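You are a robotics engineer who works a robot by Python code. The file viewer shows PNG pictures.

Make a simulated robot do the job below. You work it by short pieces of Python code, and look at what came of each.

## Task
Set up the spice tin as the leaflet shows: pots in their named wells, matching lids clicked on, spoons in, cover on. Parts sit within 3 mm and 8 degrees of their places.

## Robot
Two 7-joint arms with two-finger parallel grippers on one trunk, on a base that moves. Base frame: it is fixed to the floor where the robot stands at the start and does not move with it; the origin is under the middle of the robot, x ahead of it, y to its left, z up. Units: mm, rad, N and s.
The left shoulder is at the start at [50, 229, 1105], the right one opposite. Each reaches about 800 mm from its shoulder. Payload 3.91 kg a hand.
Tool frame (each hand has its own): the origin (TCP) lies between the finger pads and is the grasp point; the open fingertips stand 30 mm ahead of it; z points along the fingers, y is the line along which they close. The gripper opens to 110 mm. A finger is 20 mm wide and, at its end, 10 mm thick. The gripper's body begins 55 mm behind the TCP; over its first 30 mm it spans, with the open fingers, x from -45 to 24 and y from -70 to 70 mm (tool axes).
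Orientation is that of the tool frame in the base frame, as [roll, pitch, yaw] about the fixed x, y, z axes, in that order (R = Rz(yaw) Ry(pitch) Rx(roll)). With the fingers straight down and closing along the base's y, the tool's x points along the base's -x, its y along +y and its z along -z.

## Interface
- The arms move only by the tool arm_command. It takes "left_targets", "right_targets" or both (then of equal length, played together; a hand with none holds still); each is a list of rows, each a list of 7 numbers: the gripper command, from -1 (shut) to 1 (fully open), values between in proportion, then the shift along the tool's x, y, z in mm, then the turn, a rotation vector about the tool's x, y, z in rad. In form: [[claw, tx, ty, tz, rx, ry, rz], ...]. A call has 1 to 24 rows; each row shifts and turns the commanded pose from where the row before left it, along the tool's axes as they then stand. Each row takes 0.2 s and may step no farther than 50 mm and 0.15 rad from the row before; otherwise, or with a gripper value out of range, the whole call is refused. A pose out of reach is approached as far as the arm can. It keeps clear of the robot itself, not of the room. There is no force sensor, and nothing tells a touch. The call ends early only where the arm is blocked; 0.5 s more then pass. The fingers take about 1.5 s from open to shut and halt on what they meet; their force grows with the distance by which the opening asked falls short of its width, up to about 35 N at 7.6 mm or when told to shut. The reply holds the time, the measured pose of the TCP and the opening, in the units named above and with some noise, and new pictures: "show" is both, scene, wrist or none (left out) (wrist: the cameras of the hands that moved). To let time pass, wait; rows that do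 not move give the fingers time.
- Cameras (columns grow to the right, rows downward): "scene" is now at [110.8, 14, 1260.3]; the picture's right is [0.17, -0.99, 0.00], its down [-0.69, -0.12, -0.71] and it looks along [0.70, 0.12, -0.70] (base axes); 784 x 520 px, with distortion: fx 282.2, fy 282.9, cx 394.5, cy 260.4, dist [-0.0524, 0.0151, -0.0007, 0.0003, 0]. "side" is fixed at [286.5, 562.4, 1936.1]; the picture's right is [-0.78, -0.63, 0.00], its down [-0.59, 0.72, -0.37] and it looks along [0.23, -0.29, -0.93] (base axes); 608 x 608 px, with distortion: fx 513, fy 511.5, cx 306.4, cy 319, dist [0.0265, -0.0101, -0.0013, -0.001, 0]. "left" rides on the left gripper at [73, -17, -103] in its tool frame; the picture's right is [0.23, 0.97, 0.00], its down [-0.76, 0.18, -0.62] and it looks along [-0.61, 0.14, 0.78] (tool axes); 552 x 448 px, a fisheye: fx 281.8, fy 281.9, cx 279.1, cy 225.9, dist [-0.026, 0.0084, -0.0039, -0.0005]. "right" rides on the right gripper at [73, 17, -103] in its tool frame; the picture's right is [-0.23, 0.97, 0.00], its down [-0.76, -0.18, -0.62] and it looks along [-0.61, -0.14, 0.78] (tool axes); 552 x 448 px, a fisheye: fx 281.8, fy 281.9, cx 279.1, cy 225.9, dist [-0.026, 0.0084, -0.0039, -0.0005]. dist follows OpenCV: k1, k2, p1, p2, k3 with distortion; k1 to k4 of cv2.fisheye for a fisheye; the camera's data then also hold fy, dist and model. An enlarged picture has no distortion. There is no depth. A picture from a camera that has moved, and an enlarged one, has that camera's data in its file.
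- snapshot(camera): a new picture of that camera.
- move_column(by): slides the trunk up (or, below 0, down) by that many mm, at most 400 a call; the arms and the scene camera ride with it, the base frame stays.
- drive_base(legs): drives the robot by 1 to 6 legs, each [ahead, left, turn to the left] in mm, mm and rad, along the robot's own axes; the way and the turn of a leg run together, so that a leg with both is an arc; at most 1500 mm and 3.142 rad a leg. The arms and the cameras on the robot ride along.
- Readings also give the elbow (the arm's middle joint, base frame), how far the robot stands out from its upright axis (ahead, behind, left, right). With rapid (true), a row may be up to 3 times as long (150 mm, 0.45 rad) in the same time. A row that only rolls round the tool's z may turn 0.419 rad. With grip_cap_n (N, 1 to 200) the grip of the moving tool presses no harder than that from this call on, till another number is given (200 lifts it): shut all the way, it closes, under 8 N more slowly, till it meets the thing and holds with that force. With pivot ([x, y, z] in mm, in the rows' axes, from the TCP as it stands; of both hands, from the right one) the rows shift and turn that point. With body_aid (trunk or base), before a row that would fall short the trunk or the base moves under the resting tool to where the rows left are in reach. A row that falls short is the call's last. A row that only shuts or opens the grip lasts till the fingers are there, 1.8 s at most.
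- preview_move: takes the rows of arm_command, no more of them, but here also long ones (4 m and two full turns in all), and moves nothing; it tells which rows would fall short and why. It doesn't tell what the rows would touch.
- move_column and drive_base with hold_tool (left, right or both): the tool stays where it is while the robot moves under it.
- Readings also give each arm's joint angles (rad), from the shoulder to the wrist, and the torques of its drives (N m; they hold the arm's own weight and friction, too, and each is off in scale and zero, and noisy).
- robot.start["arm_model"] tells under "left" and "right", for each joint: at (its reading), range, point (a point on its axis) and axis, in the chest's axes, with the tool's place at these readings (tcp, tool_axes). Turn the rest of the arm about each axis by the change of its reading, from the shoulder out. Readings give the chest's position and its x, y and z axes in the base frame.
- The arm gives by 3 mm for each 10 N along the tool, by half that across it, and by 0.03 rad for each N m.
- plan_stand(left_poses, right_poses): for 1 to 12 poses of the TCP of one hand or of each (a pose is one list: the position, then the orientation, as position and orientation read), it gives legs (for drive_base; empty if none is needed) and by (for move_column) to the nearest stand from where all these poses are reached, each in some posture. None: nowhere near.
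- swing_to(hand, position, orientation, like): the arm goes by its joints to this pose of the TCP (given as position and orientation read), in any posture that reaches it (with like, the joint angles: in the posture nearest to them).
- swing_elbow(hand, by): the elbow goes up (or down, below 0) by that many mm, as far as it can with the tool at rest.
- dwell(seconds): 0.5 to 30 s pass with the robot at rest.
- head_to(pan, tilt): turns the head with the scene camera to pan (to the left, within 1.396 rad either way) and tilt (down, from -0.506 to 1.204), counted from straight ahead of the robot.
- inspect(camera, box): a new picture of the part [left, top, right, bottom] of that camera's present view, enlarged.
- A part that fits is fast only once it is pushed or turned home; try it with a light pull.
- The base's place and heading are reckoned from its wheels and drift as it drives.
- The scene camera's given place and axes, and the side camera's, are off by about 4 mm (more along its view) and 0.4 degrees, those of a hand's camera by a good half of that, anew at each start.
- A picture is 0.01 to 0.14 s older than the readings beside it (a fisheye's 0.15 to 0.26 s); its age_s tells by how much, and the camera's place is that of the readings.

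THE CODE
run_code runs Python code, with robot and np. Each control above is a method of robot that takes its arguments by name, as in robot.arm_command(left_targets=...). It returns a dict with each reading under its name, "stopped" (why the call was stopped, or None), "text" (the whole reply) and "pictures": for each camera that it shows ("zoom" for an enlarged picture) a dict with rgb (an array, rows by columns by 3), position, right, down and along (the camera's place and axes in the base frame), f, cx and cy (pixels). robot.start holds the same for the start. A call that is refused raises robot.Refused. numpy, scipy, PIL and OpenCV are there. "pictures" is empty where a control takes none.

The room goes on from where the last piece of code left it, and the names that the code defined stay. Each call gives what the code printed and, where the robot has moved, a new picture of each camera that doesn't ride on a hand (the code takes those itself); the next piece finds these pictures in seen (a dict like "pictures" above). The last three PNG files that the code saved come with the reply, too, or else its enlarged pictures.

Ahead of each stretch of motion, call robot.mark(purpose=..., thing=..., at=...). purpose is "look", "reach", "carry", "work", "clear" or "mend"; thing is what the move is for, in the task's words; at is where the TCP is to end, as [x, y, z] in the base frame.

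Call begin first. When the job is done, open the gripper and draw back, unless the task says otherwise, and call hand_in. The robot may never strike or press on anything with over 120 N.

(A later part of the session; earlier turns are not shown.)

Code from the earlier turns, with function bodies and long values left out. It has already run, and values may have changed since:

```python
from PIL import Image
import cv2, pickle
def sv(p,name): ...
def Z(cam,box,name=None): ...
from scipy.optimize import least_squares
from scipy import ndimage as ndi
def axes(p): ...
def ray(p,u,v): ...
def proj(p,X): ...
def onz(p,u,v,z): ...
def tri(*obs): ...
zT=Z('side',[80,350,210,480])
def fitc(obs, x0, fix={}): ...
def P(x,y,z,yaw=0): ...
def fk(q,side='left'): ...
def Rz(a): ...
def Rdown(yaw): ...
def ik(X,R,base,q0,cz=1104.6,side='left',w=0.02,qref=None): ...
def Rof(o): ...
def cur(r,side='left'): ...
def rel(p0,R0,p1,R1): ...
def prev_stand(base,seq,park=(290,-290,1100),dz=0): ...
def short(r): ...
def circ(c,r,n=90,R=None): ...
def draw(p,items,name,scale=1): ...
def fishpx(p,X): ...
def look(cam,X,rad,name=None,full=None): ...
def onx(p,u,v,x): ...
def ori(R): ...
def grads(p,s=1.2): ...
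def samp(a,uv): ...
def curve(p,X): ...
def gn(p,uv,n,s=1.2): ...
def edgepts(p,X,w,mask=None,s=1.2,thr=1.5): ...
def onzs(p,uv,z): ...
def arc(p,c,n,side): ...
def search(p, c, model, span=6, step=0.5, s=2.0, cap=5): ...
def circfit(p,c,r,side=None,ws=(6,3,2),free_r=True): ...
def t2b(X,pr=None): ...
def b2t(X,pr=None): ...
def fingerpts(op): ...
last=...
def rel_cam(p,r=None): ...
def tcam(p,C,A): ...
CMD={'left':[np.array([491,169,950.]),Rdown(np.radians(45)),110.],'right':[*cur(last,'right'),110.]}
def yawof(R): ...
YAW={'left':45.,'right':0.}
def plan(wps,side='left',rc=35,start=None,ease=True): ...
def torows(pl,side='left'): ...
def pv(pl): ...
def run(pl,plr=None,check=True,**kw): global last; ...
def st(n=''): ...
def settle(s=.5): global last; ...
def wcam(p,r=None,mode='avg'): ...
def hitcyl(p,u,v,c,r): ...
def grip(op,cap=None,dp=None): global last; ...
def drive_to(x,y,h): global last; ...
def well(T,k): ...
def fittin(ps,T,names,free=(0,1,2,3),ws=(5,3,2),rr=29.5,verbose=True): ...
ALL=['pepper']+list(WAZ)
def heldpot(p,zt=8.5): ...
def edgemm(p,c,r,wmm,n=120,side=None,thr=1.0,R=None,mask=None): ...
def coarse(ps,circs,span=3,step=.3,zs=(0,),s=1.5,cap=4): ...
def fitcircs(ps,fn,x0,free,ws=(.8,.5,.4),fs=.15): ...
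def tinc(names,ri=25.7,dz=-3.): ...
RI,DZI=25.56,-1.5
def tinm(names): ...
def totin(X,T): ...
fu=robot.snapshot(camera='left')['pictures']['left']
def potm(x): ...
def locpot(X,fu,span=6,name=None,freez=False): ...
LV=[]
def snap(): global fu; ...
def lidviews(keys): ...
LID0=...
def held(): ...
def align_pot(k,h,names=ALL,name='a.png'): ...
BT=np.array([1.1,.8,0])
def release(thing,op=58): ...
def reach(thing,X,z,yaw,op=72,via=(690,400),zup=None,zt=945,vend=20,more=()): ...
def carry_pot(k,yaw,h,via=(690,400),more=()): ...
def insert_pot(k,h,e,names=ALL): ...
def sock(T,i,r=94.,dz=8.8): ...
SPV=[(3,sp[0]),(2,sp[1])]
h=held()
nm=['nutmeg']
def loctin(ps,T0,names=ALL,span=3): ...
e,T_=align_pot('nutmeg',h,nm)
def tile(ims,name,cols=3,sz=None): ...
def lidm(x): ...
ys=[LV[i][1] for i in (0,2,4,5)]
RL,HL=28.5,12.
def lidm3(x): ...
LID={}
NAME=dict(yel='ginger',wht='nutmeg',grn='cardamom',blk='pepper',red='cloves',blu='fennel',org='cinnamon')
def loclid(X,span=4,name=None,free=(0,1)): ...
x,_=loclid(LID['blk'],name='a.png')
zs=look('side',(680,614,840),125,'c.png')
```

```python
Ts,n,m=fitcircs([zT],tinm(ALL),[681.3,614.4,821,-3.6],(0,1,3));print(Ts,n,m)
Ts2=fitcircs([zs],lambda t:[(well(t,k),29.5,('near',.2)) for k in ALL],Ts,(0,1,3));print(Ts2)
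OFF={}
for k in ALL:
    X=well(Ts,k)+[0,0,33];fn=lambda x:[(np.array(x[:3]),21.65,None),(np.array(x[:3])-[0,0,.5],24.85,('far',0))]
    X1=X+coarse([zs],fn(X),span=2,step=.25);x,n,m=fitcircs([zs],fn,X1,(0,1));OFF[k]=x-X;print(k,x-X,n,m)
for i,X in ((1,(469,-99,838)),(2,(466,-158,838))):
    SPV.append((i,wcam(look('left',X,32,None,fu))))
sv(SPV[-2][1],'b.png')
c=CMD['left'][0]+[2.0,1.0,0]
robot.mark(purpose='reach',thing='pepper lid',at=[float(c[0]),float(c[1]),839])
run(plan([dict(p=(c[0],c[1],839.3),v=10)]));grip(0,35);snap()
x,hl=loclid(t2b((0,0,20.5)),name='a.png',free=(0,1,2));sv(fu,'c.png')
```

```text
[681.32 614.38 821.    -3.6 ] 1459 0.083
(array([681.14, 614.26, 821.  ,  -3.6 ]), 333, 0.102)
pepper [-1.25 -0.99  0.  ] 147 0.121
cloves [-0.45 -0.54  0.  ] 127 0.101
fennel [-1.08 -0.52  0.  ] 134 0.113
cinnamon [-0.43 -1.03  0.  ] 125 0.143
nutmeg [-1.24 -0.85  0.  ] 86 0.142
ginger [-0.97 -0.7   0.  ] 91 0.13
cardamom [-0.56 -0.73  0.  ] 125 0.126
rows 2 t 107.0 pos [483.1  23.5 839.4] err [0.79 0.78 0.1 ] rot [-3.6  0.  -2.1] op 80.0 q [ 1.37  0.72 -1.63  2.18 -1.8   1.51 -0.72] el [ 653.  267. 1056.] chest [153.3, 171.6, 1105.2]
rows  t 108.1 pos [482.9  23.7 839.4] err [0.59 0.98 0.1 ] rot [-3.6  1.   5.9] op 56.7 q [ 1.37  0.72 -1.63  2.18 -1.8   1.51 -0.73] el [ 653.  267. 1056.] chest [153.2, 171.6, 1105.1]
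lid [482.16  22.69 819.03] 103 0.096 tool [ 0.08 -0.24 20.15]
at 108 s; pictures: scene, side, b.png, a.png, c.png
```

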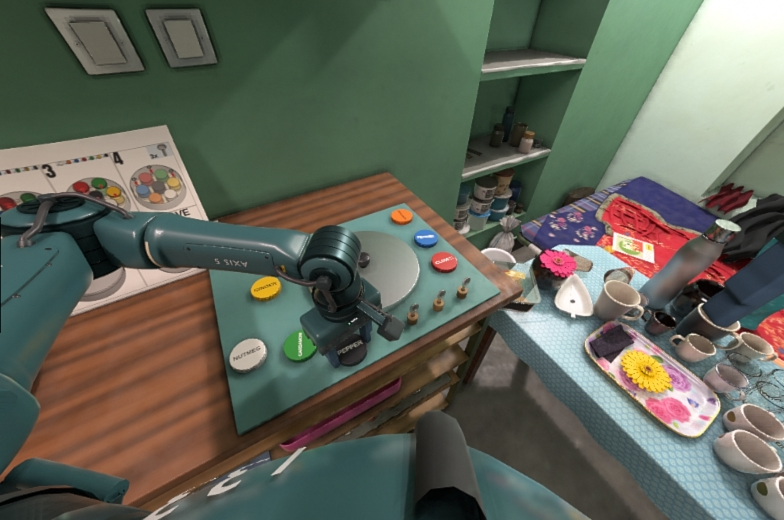

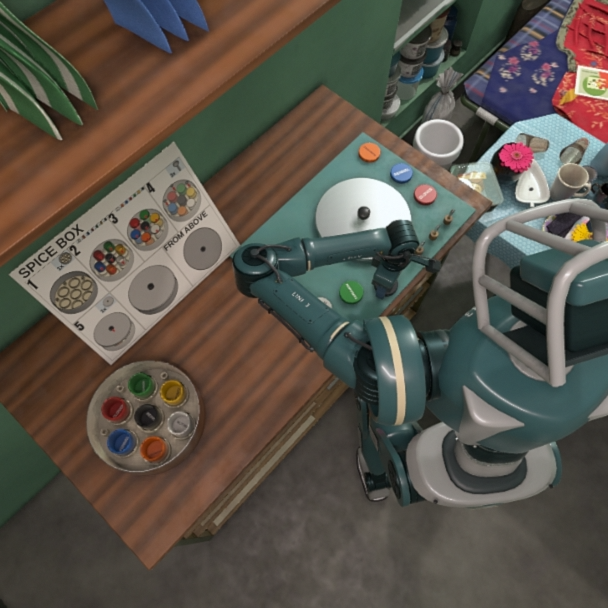

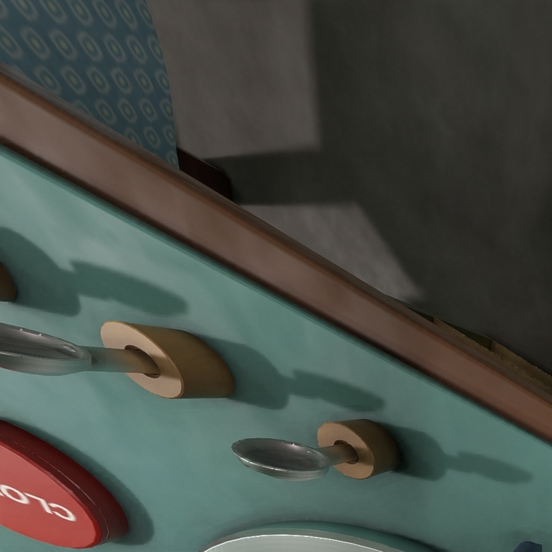

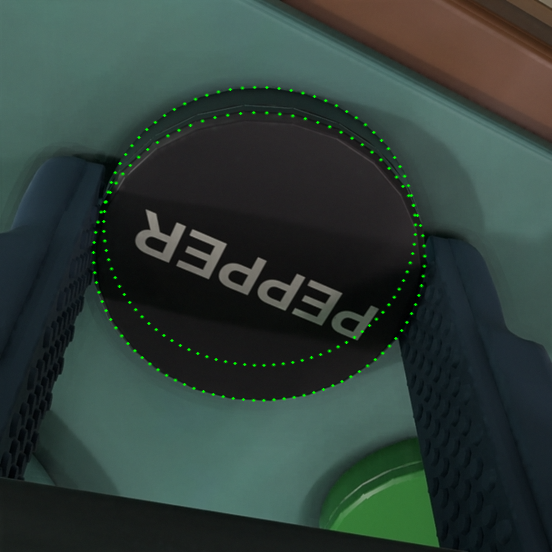

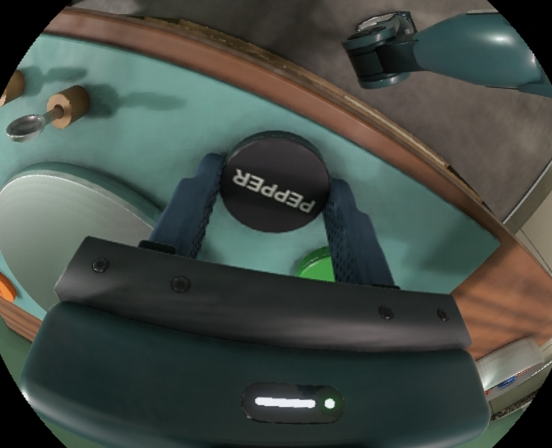

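```python
T=np.array([694.8,609.0,818.7,-4.0]);HP=33.0
def carry_lid(k,yaw,hl,via=(670,330),more=(),gap=14):
    w=well(T,k);off=Rdown(np.radians(yaw))@hl;tgt=w-off-BT;zh=852.6+gap+HL+hl[2]
    robot.mark(purpose='carry',thing=k+' lid',at=[float(tgt[0]),float(tgt[1]),float(zh-gap-8)])
    c=CMD['left'][0];y0=YAW['left']
    wps=[dict(p=(c[0],c[1],935),rc=50)]+list(more)
    if via: wps.append(dict(p=(via[0],via[1],935),yaw=y0+(yaw-y0)*.6,rc=150))
    wps+=[dict(p=(tgt[0],tgt[1],935),yaw=yaw,rc=20),dict(p=(tgt[0],tgt[1],zh),v=18)]
    run(plan(wps));settle()
carry_lid('pepper',26,hl)
snap();sv(fu,'c.png');w=well(T,'pepper');R=cur(last)[1]
a=wcam(look('left',w+[0,0,45],52,'a.png',fu));b=wcam(look('left',w+[0,0,33]+R@[25,0,0],100,'b.png',fu))
x,hl=loclid(t2b(hl),2,free=(0,1,2))
```

```text
rows 19 t 112.5 pos [695.1 609.1 898.7] err [ 1.44  0.64 -0.05] rot [-5.6 -3.   2.2] op 56.7 q [ 1.56  2.25 -1.63  1.55 -1.57  1.51 -2.62] el [ 395.  607. 1103.] chest [153.3, 170.0, 1106.0]
lid [695.38 608.53 878.19] 104 0.075 tool [-0.07 -0.15 20.36]
at 113 s; pictures: scene, side, c.png, a.png, b.png
```

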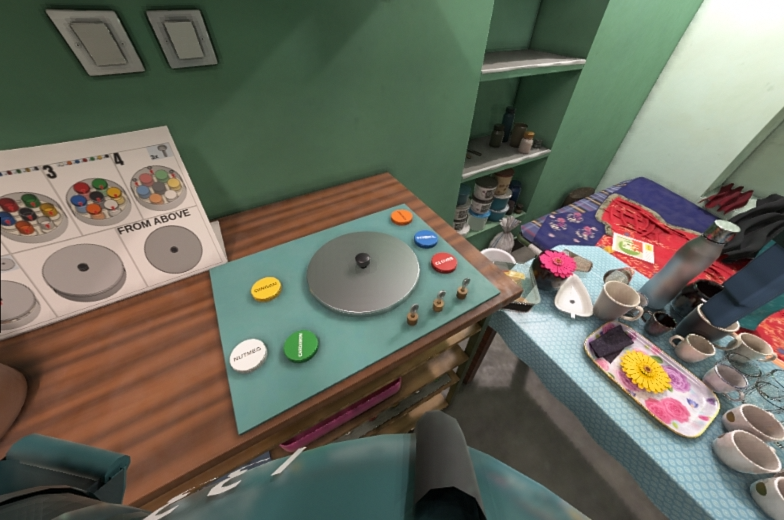

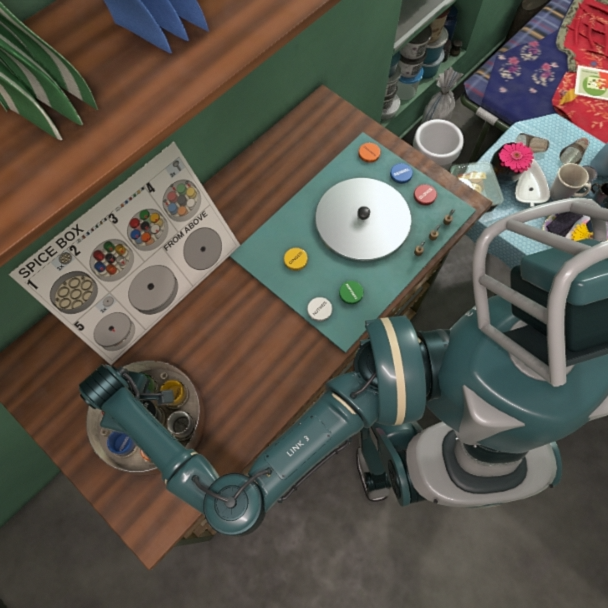

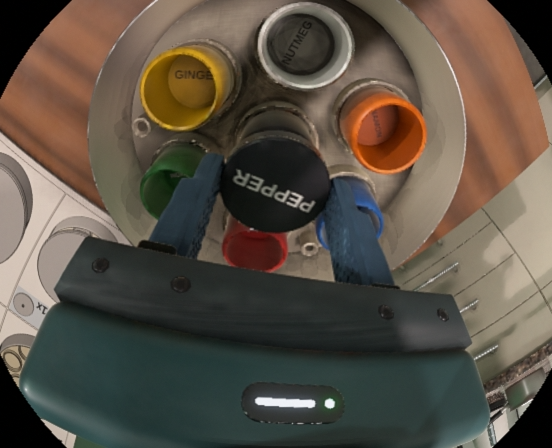

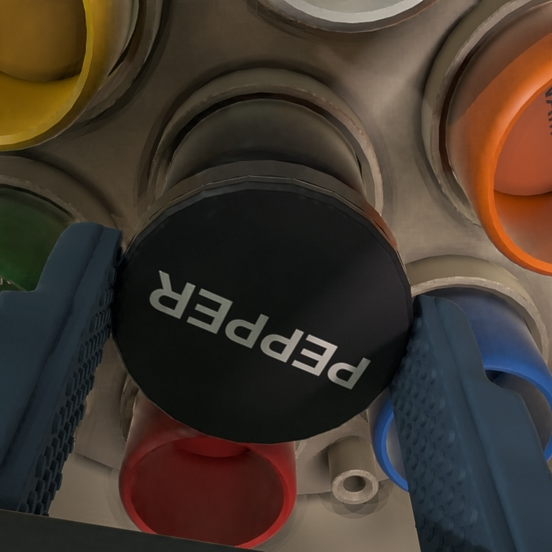

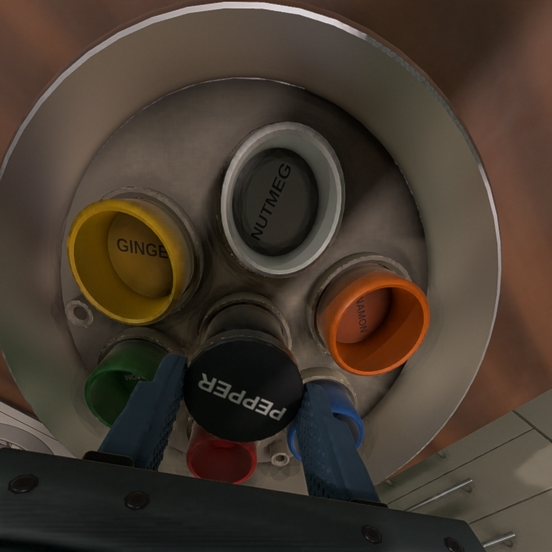

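```python
LIDDED={}
ZRIM,RRIM=50.3,113.6
def occl(T,p,heldc=None):
    cyl=[(well(T,k)[:2],24.6,T[2]-12,T[2]+32) for k in ALL]+[(well(T,k)[:2],RL-.5,T[2]+z-HL+.5,T[2]+z-1.5) for k,z in LIDDED.items()]
    if heldc is not None: cyl.append((heldc[:2],RL+1,heldc[2]-HL-1,heldc[2]+1))
    P_,R_=p['tcp'];op=last['left_opening']/2
    def vis(X):
        C=np.array(p['position']);d=C-X;L=np.linalg.norm(d,axis=1)[:,None];ts=np.r_[np.arange(2,60,1.),np.arange(60,140,2.)]
        Q=X[:,None]+(d/L)[:,None]*ts[None,:,None];ok=np.ones(len(X),bool)
        for c,r,z0,z1 in cyl:
            ok&=~((np.hypot(Q[...,0]-c[0],Q[...,1]-c[1])<r)&(Q[...,2]>z0)&(Q[...,2]<z1)&(np.hypot(Q[...,0]-c[0],Q[...,1]-c[1])>(22 if r<25 else -1))).any(1)
        rr=np.hypot(Q[...,0]-T[0],Q[...,1]-T[1]);ok&=~((rr>112.3)&(rr<115)&(Q[...,2]<T[2]+ZRIM+.5)&(ts[None]>4)).any(1)
        t=(Q-P_)@R_;ay=np.abs(t[...,1])
        ok&=~((np.abs(t[...,0])<11.5)&(ay>op-1.5)&(ay<op+np.where(t[...,2]>2,12,16))&(t[...,2]<31.5)&(t[...,2]>-60)).any(1)
        ok&=~((t[...,0]<26)&(t[...,0]>-47)&(ay<75)&(t[...,2]<-52)).any(1)
        return ok
    return vis
def scenem(T):
    L=[]
    for k in ALL:
        w=well(T,k);L+=[(w,29.5,None),(w+[0,0,DZI],RI,('near',0))]
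        if k in LIDDED: c=w+[0,0,LIDDED[k]];L+=lidm3(c)
        else: c=w+[0,0,HP];L+=[(c,21.65,('far',-.3)),(c-[0,0,.5],24.85,('far',0))]
    return L
def locscene(ps,T0,heldc=None,span=3,free=(0,1,2),name=None,model=None):
    model=model or scenem
    x=np.array(T0,float);free=list(free);N=96
    def masks(x):
        M={}
        for j,p in enumerate(ps):
            vis=occl(x,p,heldc);H,W=p['rgb'].shape[:2]
            for i,(c,r,sd) in enumerate(model(x)):
                X=circ(c,r,N);uv=proj(p,X)
                M[j,i]=arc(p,c,N,sd)&(uv>8).all(1)&(uv<W-8).all(1)&(((X-p['position'])@axes(p)[2])>5)&vis(X)
        return M
    M=masks(x);g=np.arange(-span,span+.01,.4);D=np.array([(a,b,z) for a in g for b in g for z in ((-1.5,0,1.5) if 2 in free else (0,))]);S=np.zeros(len(D))
    for (j,i),m in M.items():
        m=m&(np.arange(N)%2==0)
        if m.any():
            p=ps[j];c,r,_=model(x)[i];X=circ(c,r,N);uv,n=curve(p,X)
            U=proj(p,(X[m][None]+D[:,None]).reshape(-1,3)).reshape(len(D),-1,2)
            S+=np.minimum(gn(p,U,np.repeat(n[m][None],len(D),0),1.5),4).sum(1)
    x[:3]+=D[S.argmax()];M=masks(x)
    for w in (1.,.7,.6):
        L=model(x);ob=[(ps[j],i,edgemm(ps[j],L[i][0],L[i][1],w,N,None,mask=m)) for (j,i),m in M.items() if m.any()]
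        def f(y):
            t=x.copy();t[free]=y;L=model(t);o=[]
            for p,i,pts in ob:
                if len(pts): c,r,_=L[i];X=onzs(p,pts,c[2]);o.append(np.hypot(*(X[:,:2]-c[:2]).T)-r)
            return np.concatenate(o)
        s=least_squares(f,x[free],loss='cauchy',f_scale=.3);x[free]=s.x
    print('scene',x,len(s.fun),np.median(np.abs(s.fun)).round(3))
    if name:
        L=model(x);draw(ps[0],[(circ(L[i][0],L[i][1],N)[m],(0,255,0)) for (j,i),m in M.items() if j==0 and m.any()]+([(circ(c,r),(255,0,255)) for c,r,_ in lidm3(heldc)] if heldc is not None else []),name,2)
    return x
def views(w):
    R=cur(last)[1];ps=[wcam(look('left',w+[0,0,40],55,None,fu))]
    for d in ((15,55),(15,-55),(65,0)):
        try: ps.append(wcam(look('left',w+[0,0,25]+R@[d[0],d[1],0],55,None,fu)))
        except Exception as ex: print(ex)
    return ps
ps=views(w);T_=locscene(ps,T,x,name='a.png');print('offset',well(T_,'pepper')+[0,0,HP+1]-(x-[0,0,HL]))
Tw=locscene(ps,T,x,model=lambda t:[m for i,m in enumerate(scenem(t)) if i%4<2])
Tp=locscene(ps,T,x,model=lambda t:[m for i,m in enumerate(scenem(t)) if i%4>=2])
```

```text
scene [695.27 608.81 817.94  -4.  ] 1498 0.199
offset [ -0.11   0.28 -14.25]
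scene [695.05 608.71 818.96  -4.  ] 1036 0.141
scene [694.87 608.06 817.48  -4.  ] 625 0.24
at 113 s; pictures: a.png
```

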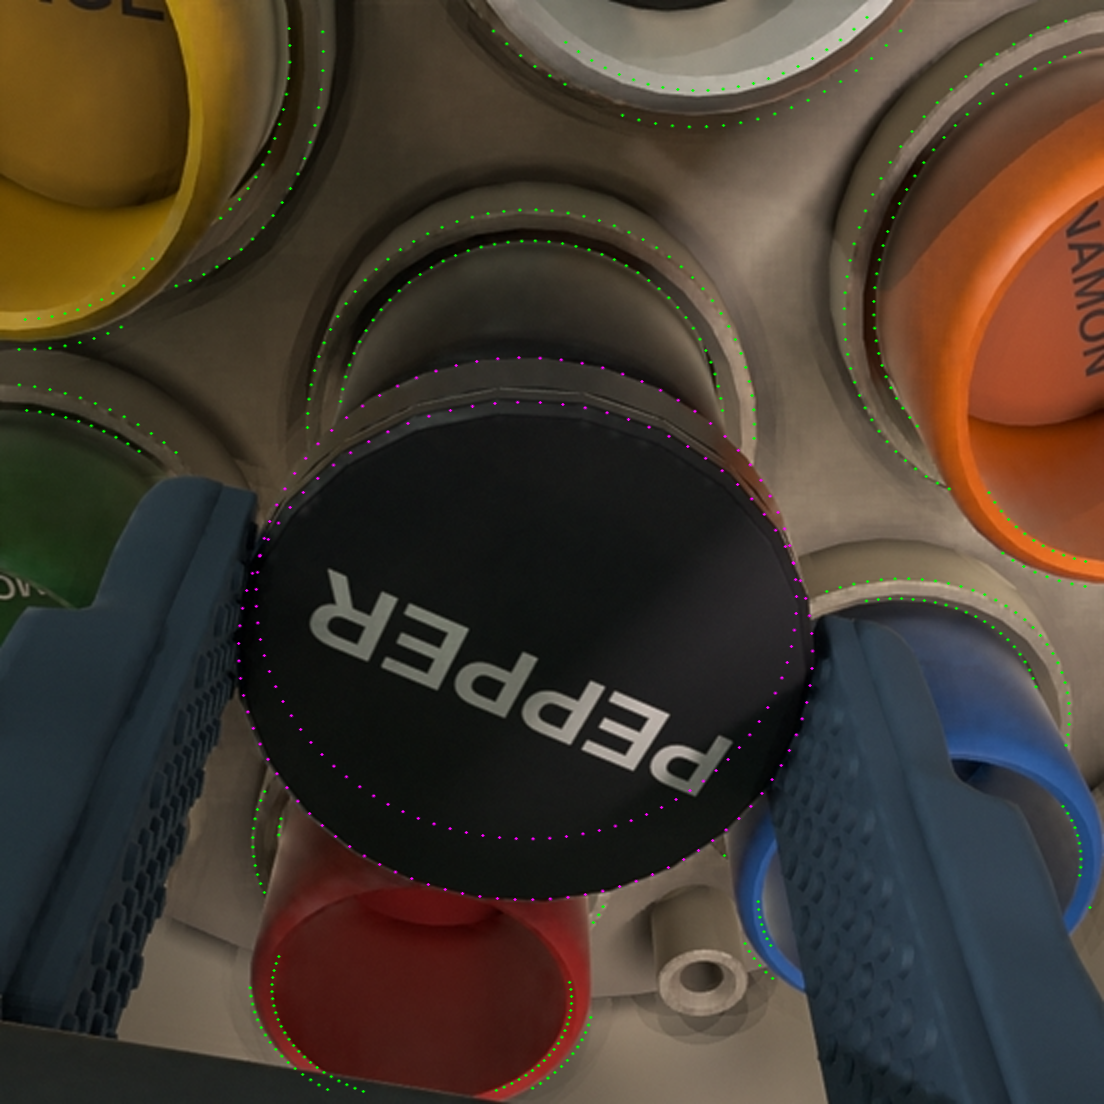

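```python
HP=31.6
def wellsm(t):
    L=[]
    for k in ALL: w=well(t,k);L+=[(w,29.5,None),(w+[0,0,DZI],RI,('near',0))]
    return L
def lidstate(k,name=None,model=None,hl0=None,span=3):
    global hl
    snap();x,hl=loclid(t2b(hl if hl0 is None else hl0),2,free=(0,1,2))
    ps=views(well(T,k));T_=locscene(ps,T,x,name=name,model=model,span=span)
    d=x-well(T_,k);print('>>> lid vs well',d,'torq',last['left_joint torques']);return d,T_,ps
c=CMD['left'][0]+[-.4,.1,0]
run(plan([dict(p=(c[0],c[1],c[2]-8),v=6,rc=1),dict(p=(c[0],c[1],c[2]-23.3),v=4)]));settle()
d1,_,_=lidstate('pepper','a.png')
robot.mark(purpose='work',thing='pepper lid',at=[float(c[0]),float(c[1]),875.])
run(plan([dict(p=(c[0],c[1],c[2]-29.3),v=2)]));settle()
d2,_,_=lidstate('pepper','b.png')
```

```text
rows 6 t 114.4 pos [694.1 608.6 876.1] err [0.84 0.04 0.65] rot [-4.6 -3.   2.2] op 56.7 q [ 1.58  2.25 -1.7   1.55 -1.57  1.45 -2.62] el [ 396.  606. 1106.] chest [153.2, 169.9, 1106.1]
lid [694.7  608.43 855.21] 100 0.08 tool [-0.12 -0.17 20.38]
scene [694.85 608.34 818.42  -4.  ] 1438 0.16
>>> lid vs well [-0.16  0.1  36.79] torq [-2.2, 0.04, 5.21, -0.01, 0.0, -0.03, -0.03]
rows 3 t 115.7 pos [694.1 610.2 875. ] err [0.84 1.64 5.55] rot [-0.6  2.   1.2] op 56.7 q [ 1.58  2.24 -1.71  1.54 -1.57  1.44 -2.63] el [ 395.  608. 1104.] chest [152.4, 169.2, 1105.6]
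lid [693.35 608.62 854.89] 99 0.083 tool [-0.01 -0.21 20.23]
scene [693.66 608.51 819.3   -4.  ] 1460 0.176
>>> lid vs well [-0.31  0.11 35.59] torq [-2.26, -1.42, 2.13, 0.54, 0.31, -0.32, -0.01]
at 116 s; pictures: scene, side, a.png, b.png
```

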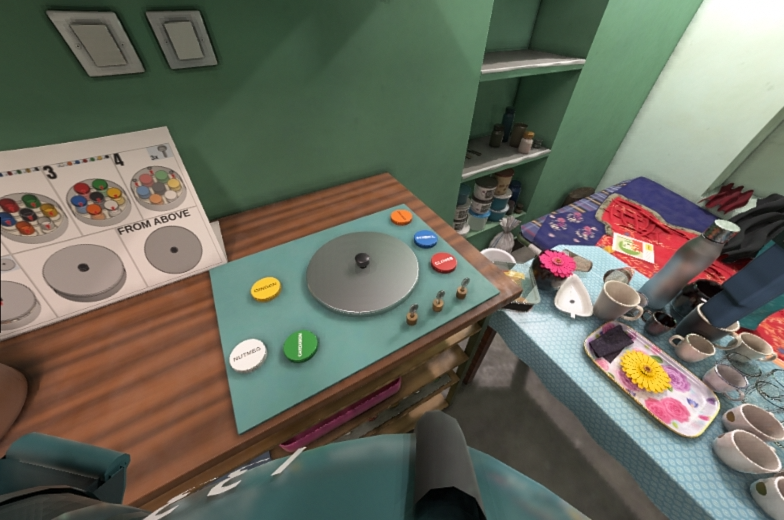

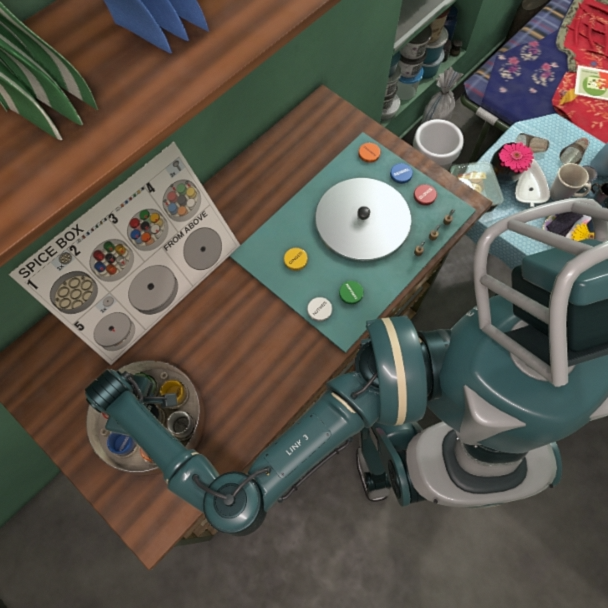

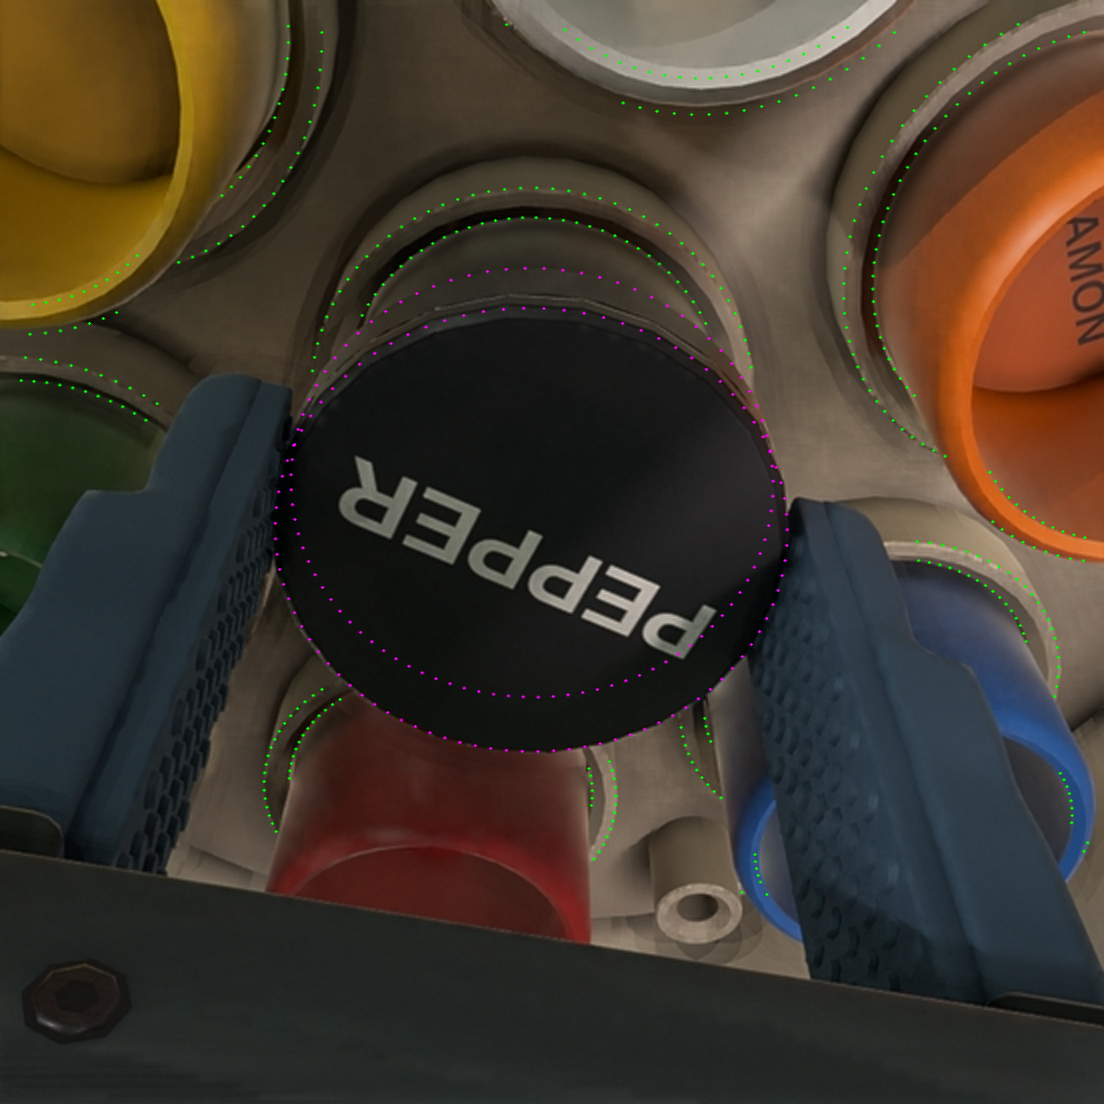

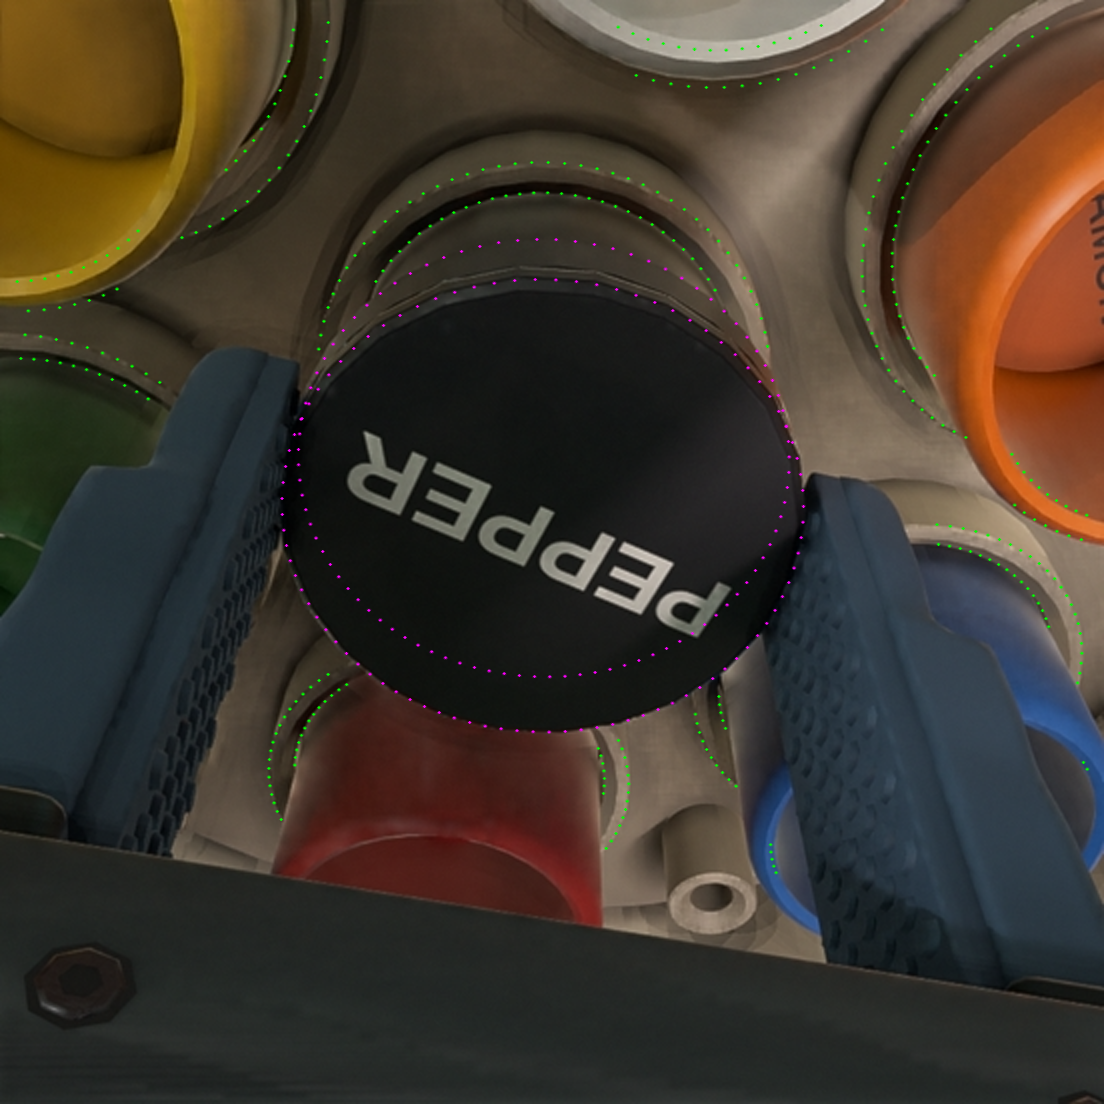

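```python
def nearview(k,name=None):
    R=cur(last)[1];return wcam(look('left',well(T,k)+R@[25,0,0]+[0,0,3],24,name,fu))
n0=nearview('pepper')
c=CMD['left'][0]
run(plan([dict(p=(c[0],c[1],874.8+10.5),v=5)]));settle()
d3,_,_=lidstate('pepper');n1=nearview('pepper');tile([n0['rgb'],n1['rgb']],'a.png',2)
zs=look('side',(680,614,840),60,'b.png')
```

```text
rows 4 t 117.2 pos [694.8 610.2 885.1] err [ 1.54  1.64 -0.2 ] rot [1.6 3.  2.2] op 56.7 q [ 1.56  2.25 -1.67  1.54 -1.56  1.47 -2.63] el [ 396.  606. 1106.] chest [153.8, 169.9, 1107.0]
lid [694.8  609.28 864.59] 99 0.078 tool [ 0.   -0.22 20.41]
scene [695.33 609.31 818.47  -4.  ] 1458 0.174
>>> lid vs well [-0.54 -0.03 46.11] torq [-1.9, -0.31, 6.24, -0.26, 0.03, -0.07, 0.0]
at 118 s; pictures: scene, side, a.png, b.png
```

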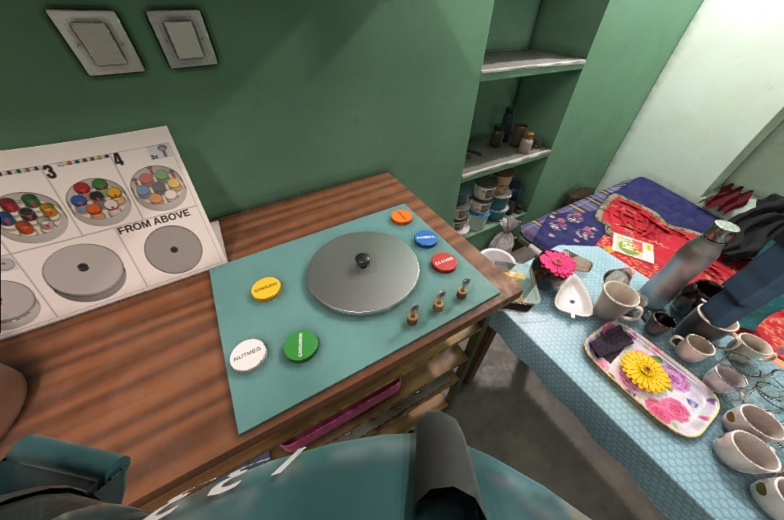

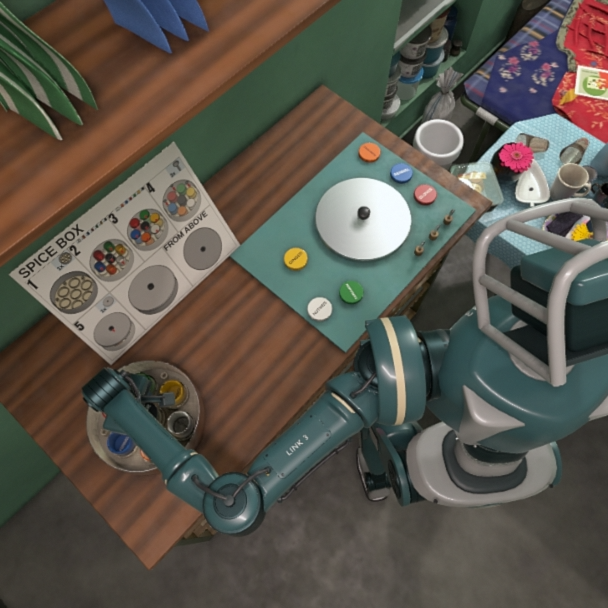

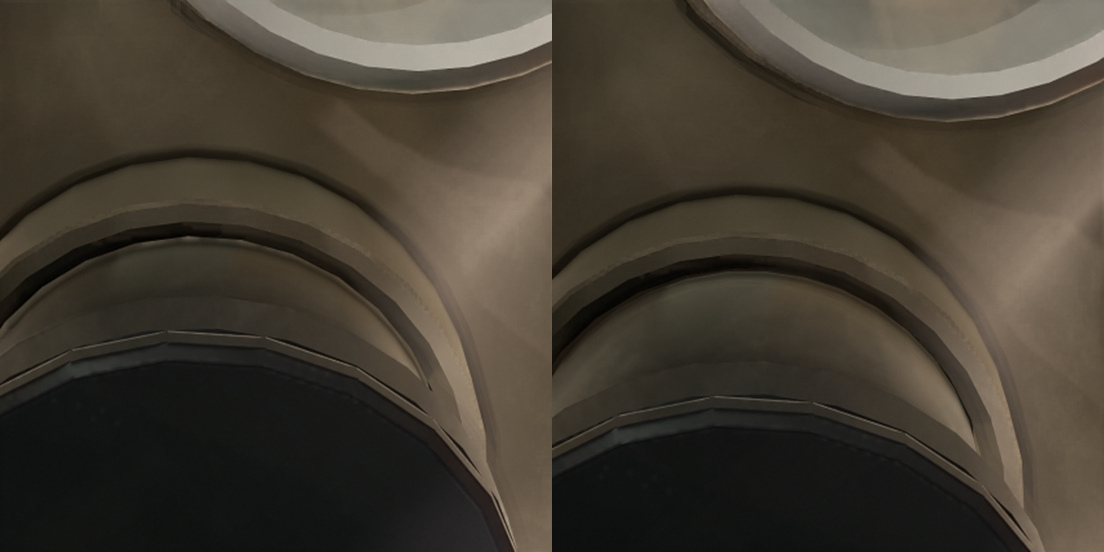

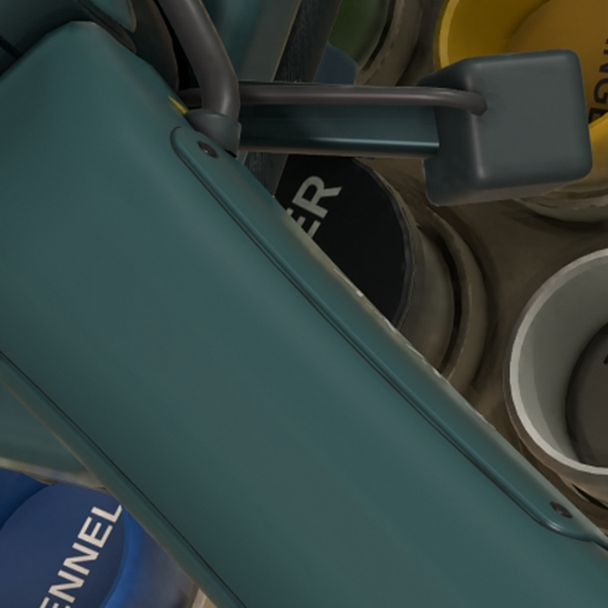

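```python
def enh(im,g=.55,lo=2,hi=98):
    a=im.astype(np.float32);l,h_=np.percentile(a,lo),np.percentile(a,hi);return (np.clip((a-l)/(h_-l),0,1)**g*255).astype(np.uint8)
R=cur(last)[1]
n2=wcam(look('left',well(T,'pepper')+R@[25,0,0]+[0,0,0],14,None,fu))
n3=wcam(look('left',well(T,'pepper')+R@[16,20,0]+[0,0,0],14,None,fu))
tile([enh(n0['rgb']),enh(n1['rgb']),enh(n2['rgb']),enh(n3['rgb'])],'a.png',2)
zs2_=look('side',(660,598,822),22);Image.fromarray(enh(zs2_['rgb'])).save('b.png')
```

```text
at 118 s; pictures: a.png, b.png
```

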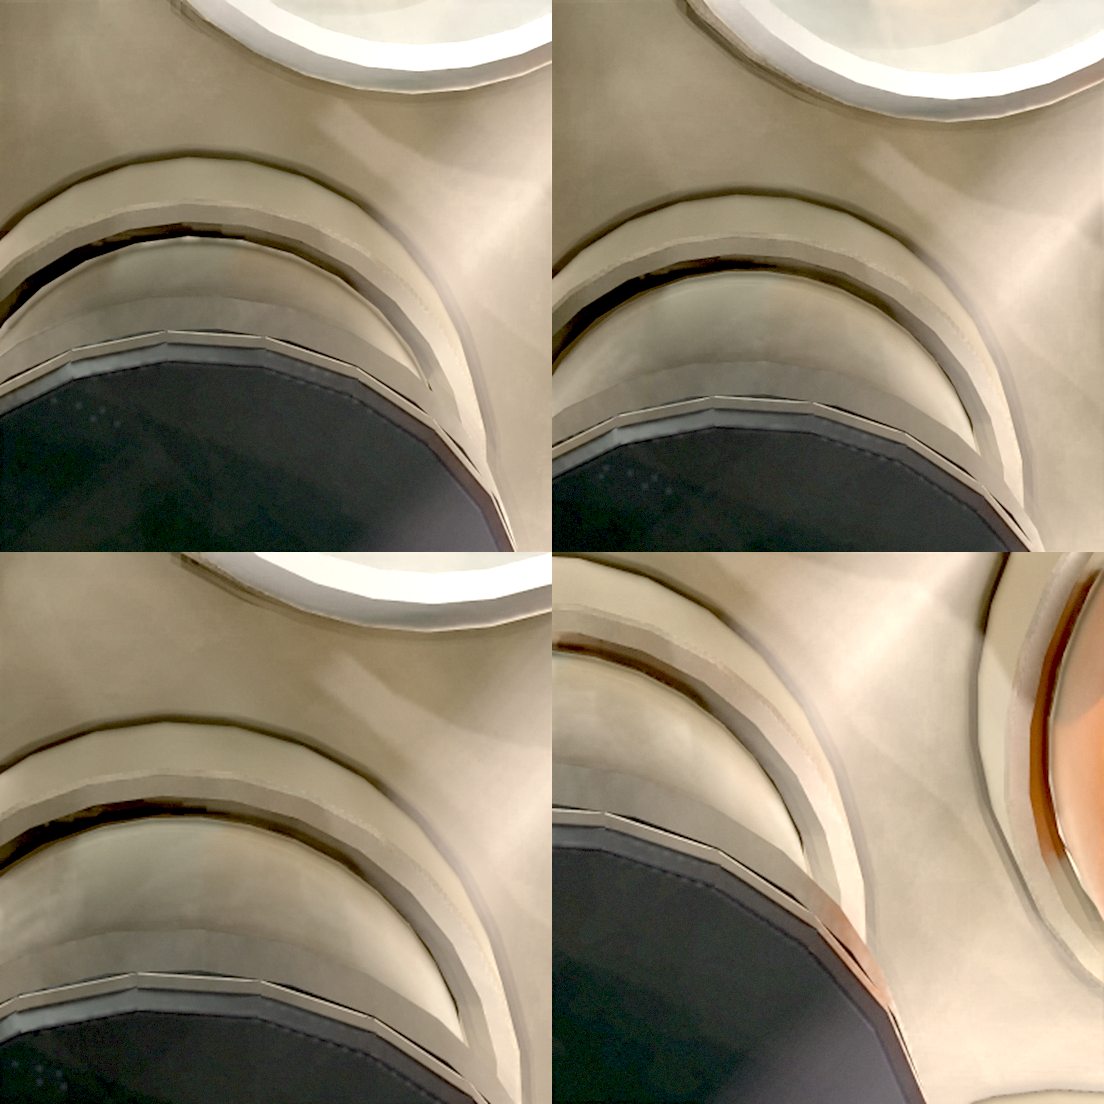

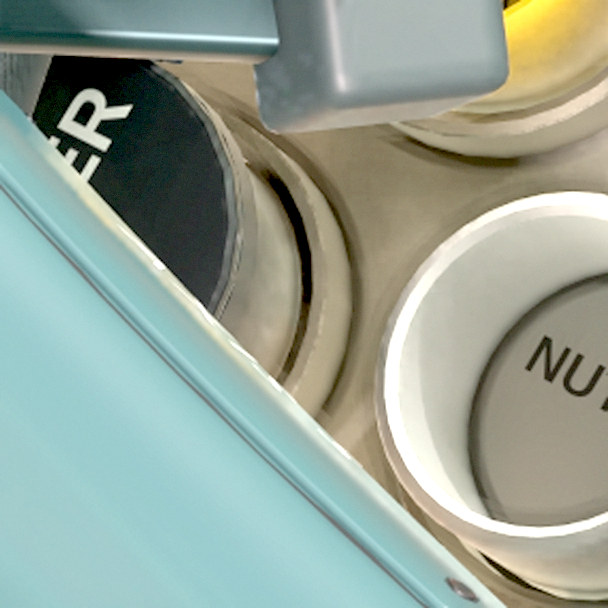

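```python
def unwrap(p,c,z0,az0,r=24.9,zr=(-8,32),span=70):
    az=np.radians(az0+np.linspace(-span,span,560));zz=np.linspace(zr[1],zr[0],240)
    X=np.stack([c[0]+r*np.cos(az)[None]+0*zz[:,None],c[1]+r*np.sin(az)[None]+0*zz[:,None],z0+zz[:,None]+0*az[None]],-1)
    uv=proj(p,X.reshape(-1,3)).reshape(240,560,2).astype(np.float32)
    return cv2.remap(p['rgb'],uv[...,0],uv[...,1],cv2.INTER_CUBIC)
U=[unwrap(a,(695.05,608.71),818.96,206),unwrap(n0,(693.66,608.51),819.3,206),unwrap(n1,(695.33,609.31),818.47,206)]
def hp(u):
    g=u.astype(np.float32).mean(2);d=ndi.gaussian_filter(g,1.5)-ndi.gaussian_filter(g,10);return np.repeat(np.clip(128+d*25,0,255).astype(np.uint8)[...,None],3,2)
Image.fromarray(np.vstack([np.hstack([np.clip(u.astype(float)*2.5,0,255).astype(np.uint8),hp(u)]) for u in U])).save('a.png')
```

```text
at 118 s; pictures: a.png
```

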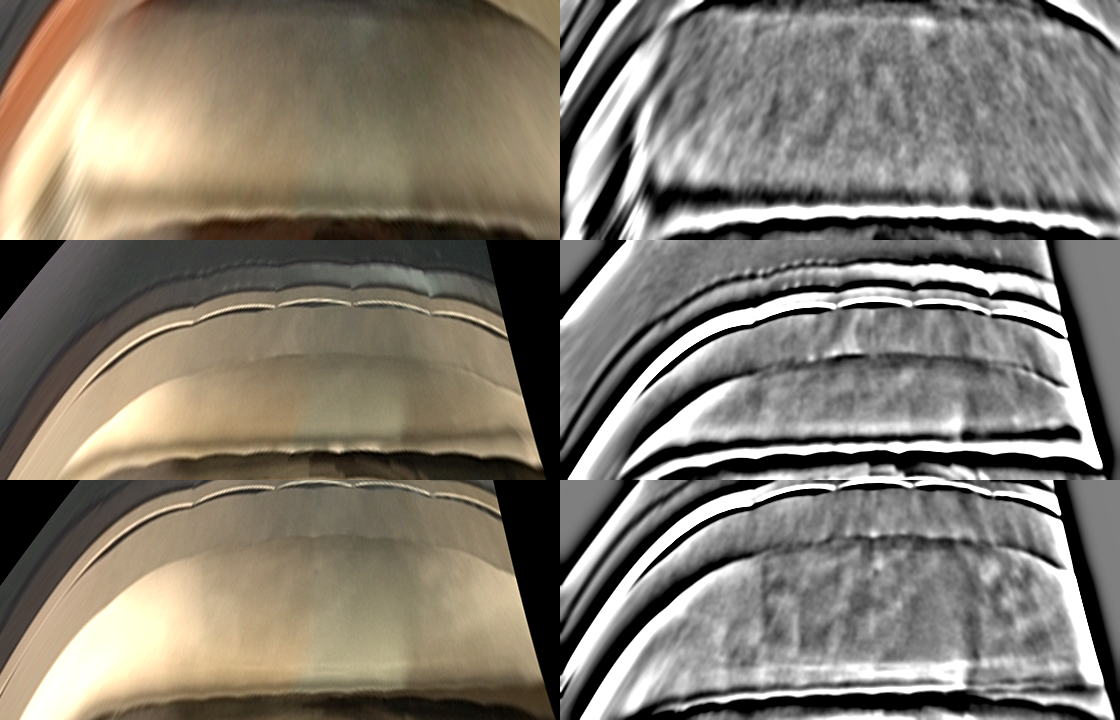

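```python
c=CMD['left'][0]
run(plan([dict(p=(c[0],c[1],c[2]+5),v=5)]));settle()
d3,T_,_=lidstate('pepper');n4=nearview('pepper');tile([enh(n1['rgb']),enh(n4['rgb'])],'a.png',2)
```

```text
rows 1 t 118.3 pos [694.7 608.6 890.6] err [1.44 0.04 0.3 ] rot [-0.6  3.   2.2] op 56.7 q [ 1.56  2.25 -1.64  1.55 -1.56  1.5  -2.63] el [ 397.  607. 1104.] chest [153.4, 170.7, 1102.7]
lid [694.27 608.32 869.85] 101 0.087 tool [ 0.06 -0.23 20.32]
scene [694.61 608.24 818.83  -4.  ] 1457 0.174
>>> lid vs well [-0.34  0.08 51.02] torq [-2.16, -0.41, 6.22, -0.11, 0.04, -0.08, 0.0]
at 119 s; pictures: scene, side, a.png
```

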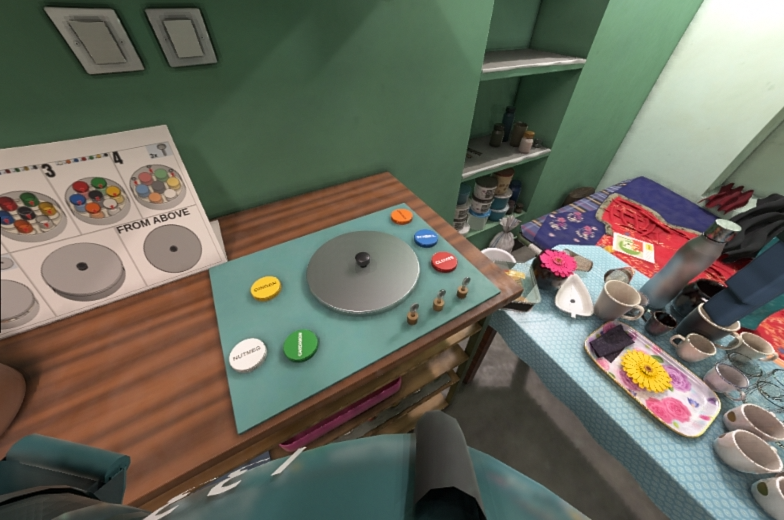

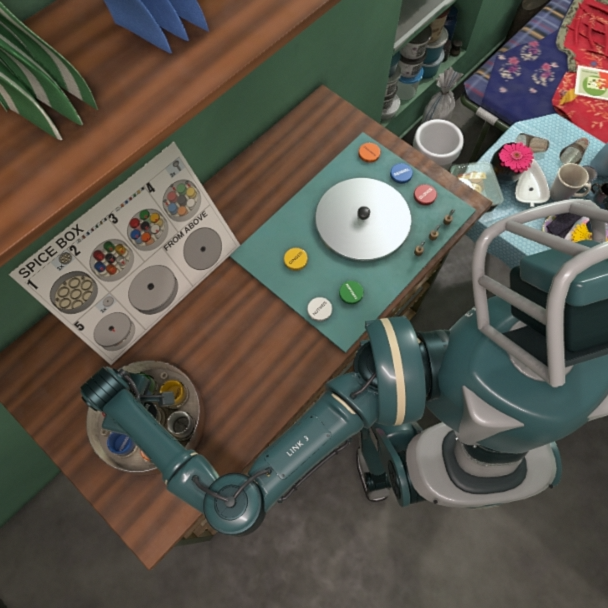

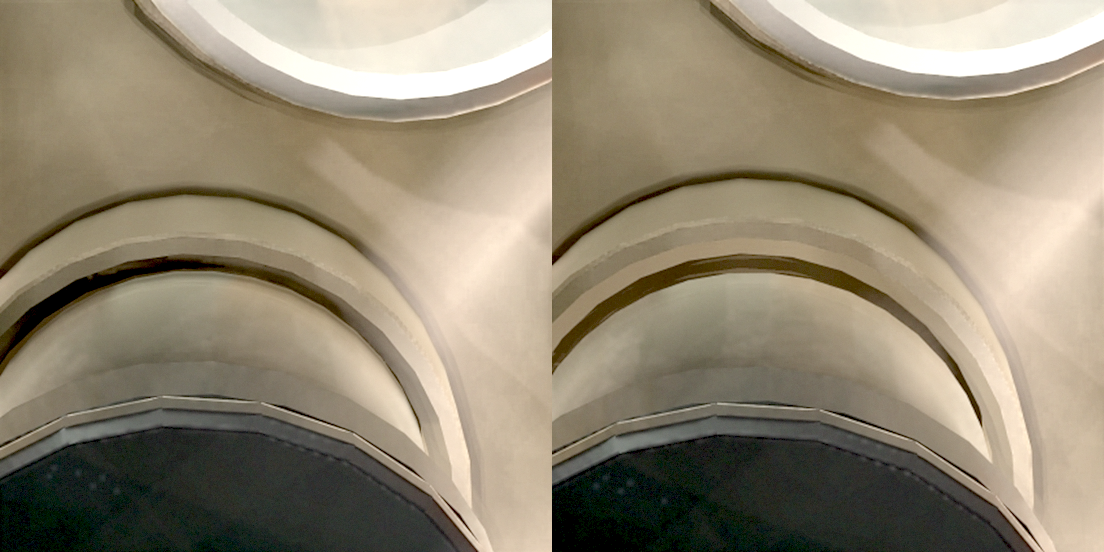

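```python
ZL=35.6
def setback(k,d):
    c=CMD['left'][0];ex=-np.array(d[:2])*.6
    run(plan([dict(p=(c[0]+ex[0],c[1]+ex[1],c[2]-(d[2]-ZL)-.3),v=5)]));settle()
    return lidstate(k)[0]
d=setback('pepper',d3)
assert d[2]<ZL+1.2
LIDDED['pepper']=ZL
def getlid(k,yaw,via=(690,330),more=(),prev=None):
    global hl
    reach(NAME[k]+' lid',LID[k],839.3,yaw,op=80,via=via,zup=902,zt=925,vend=16,more=more);grip(0,35);snap()
    x,hl=loclid(t2b((0,0,20.5)),free=(0,1,2),name='c.png');return hl
def hoverlid(k):
    d,T_,ps=lidstate(k,'a.png');return d
release('pepper lid',63)
getlid('yel',60);carry_lid('ginger',86,hl,via=(700,330));d=hoverlid('ginger')
```

```text
rows 4 t 120.0 pos [694.9 607.9 874.3] err [ 1.43 -0.61 -0.28] rot [-0.6  3.   2.2] op 56.7 q [ 1.57  2.25 -1.69  1.54 -1.57  1.45 -2.63] el [ 395.  609. 1102.] chest [153.2, 170.6, 1102.8]
lid [694.31 608.27 854.12] 99 0.079 tool [-0.11 -0.15 20.39]
scene [694.68 608.35 818.37  -4.  ] 1455 0.169
>>> lid vs well [-0.38 -0.08 35.75] torq [-2.33, 0.49, 5.53, -0.07, 0.09, -0.08, -0.03]
rows  t 121.1 pos [694.7 609.3 873.1] err [ 1.23  0.79 -1.48] rot [-0.6  1.   2.2] op 62.4 q [ 1.57  2.25 -1.7   1.54 -1.57  1.45 -2.63] el [ 394.  608. 1102.] chest [153.3, 170.7, 1102.7]
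rows 18 t 125.1 pos [696.6 105.  838. ] err [ 1.37  0.43 -1.3 ] rot [0.6 5.  2.6] op 80.1 q [ 1.37  1.14 -1.56  1.82 -1.7   1.42 -0.64] el [ 644.  394. 1074.] chest [154.2, 170.6, 1105.6]
rows  t 126.3 pos [696.5 105.2 838.1] err [ 1.27  0.63 -1.2 ] rot [1.6 5.  2.6] op 56.8 q [ 1.37  1.14 -1.56  1.82 -1.7   1.42 -0.64] el [ 642.  398. 1076.] chest [154.1, 170.7, 1105.6]
lid [696.   105.53 818.84] 102 0.079 tool [-0.98 -0.33 19.49]
rows 14 t 129.6 pos [689.5 535.5 896.9] err [ 1.2  -0.22 -1.19] rot [-0.4  5.   5.4] op 56.8 q [ 1.55  2.24 -1.62  1.78 -1.57  1.5  -1.34] el [ 395.  608. 1108.] chest [153.4, 171.1, 1104.2]
lid [689.43 536.55 877.76] 101 0.09 tool [-1.   -0.37 19.4 ]
scene [695.15 607.99 819.22  -4.  ] 542 0.111
>>> lid vs well [-0.72  0.09 58.53] torq [-1.58, 0.5, 6.27, -0.05, 0.08, -0.06, 0.0]
at 130 s; pictures: scene, side, c.png, a.png
```

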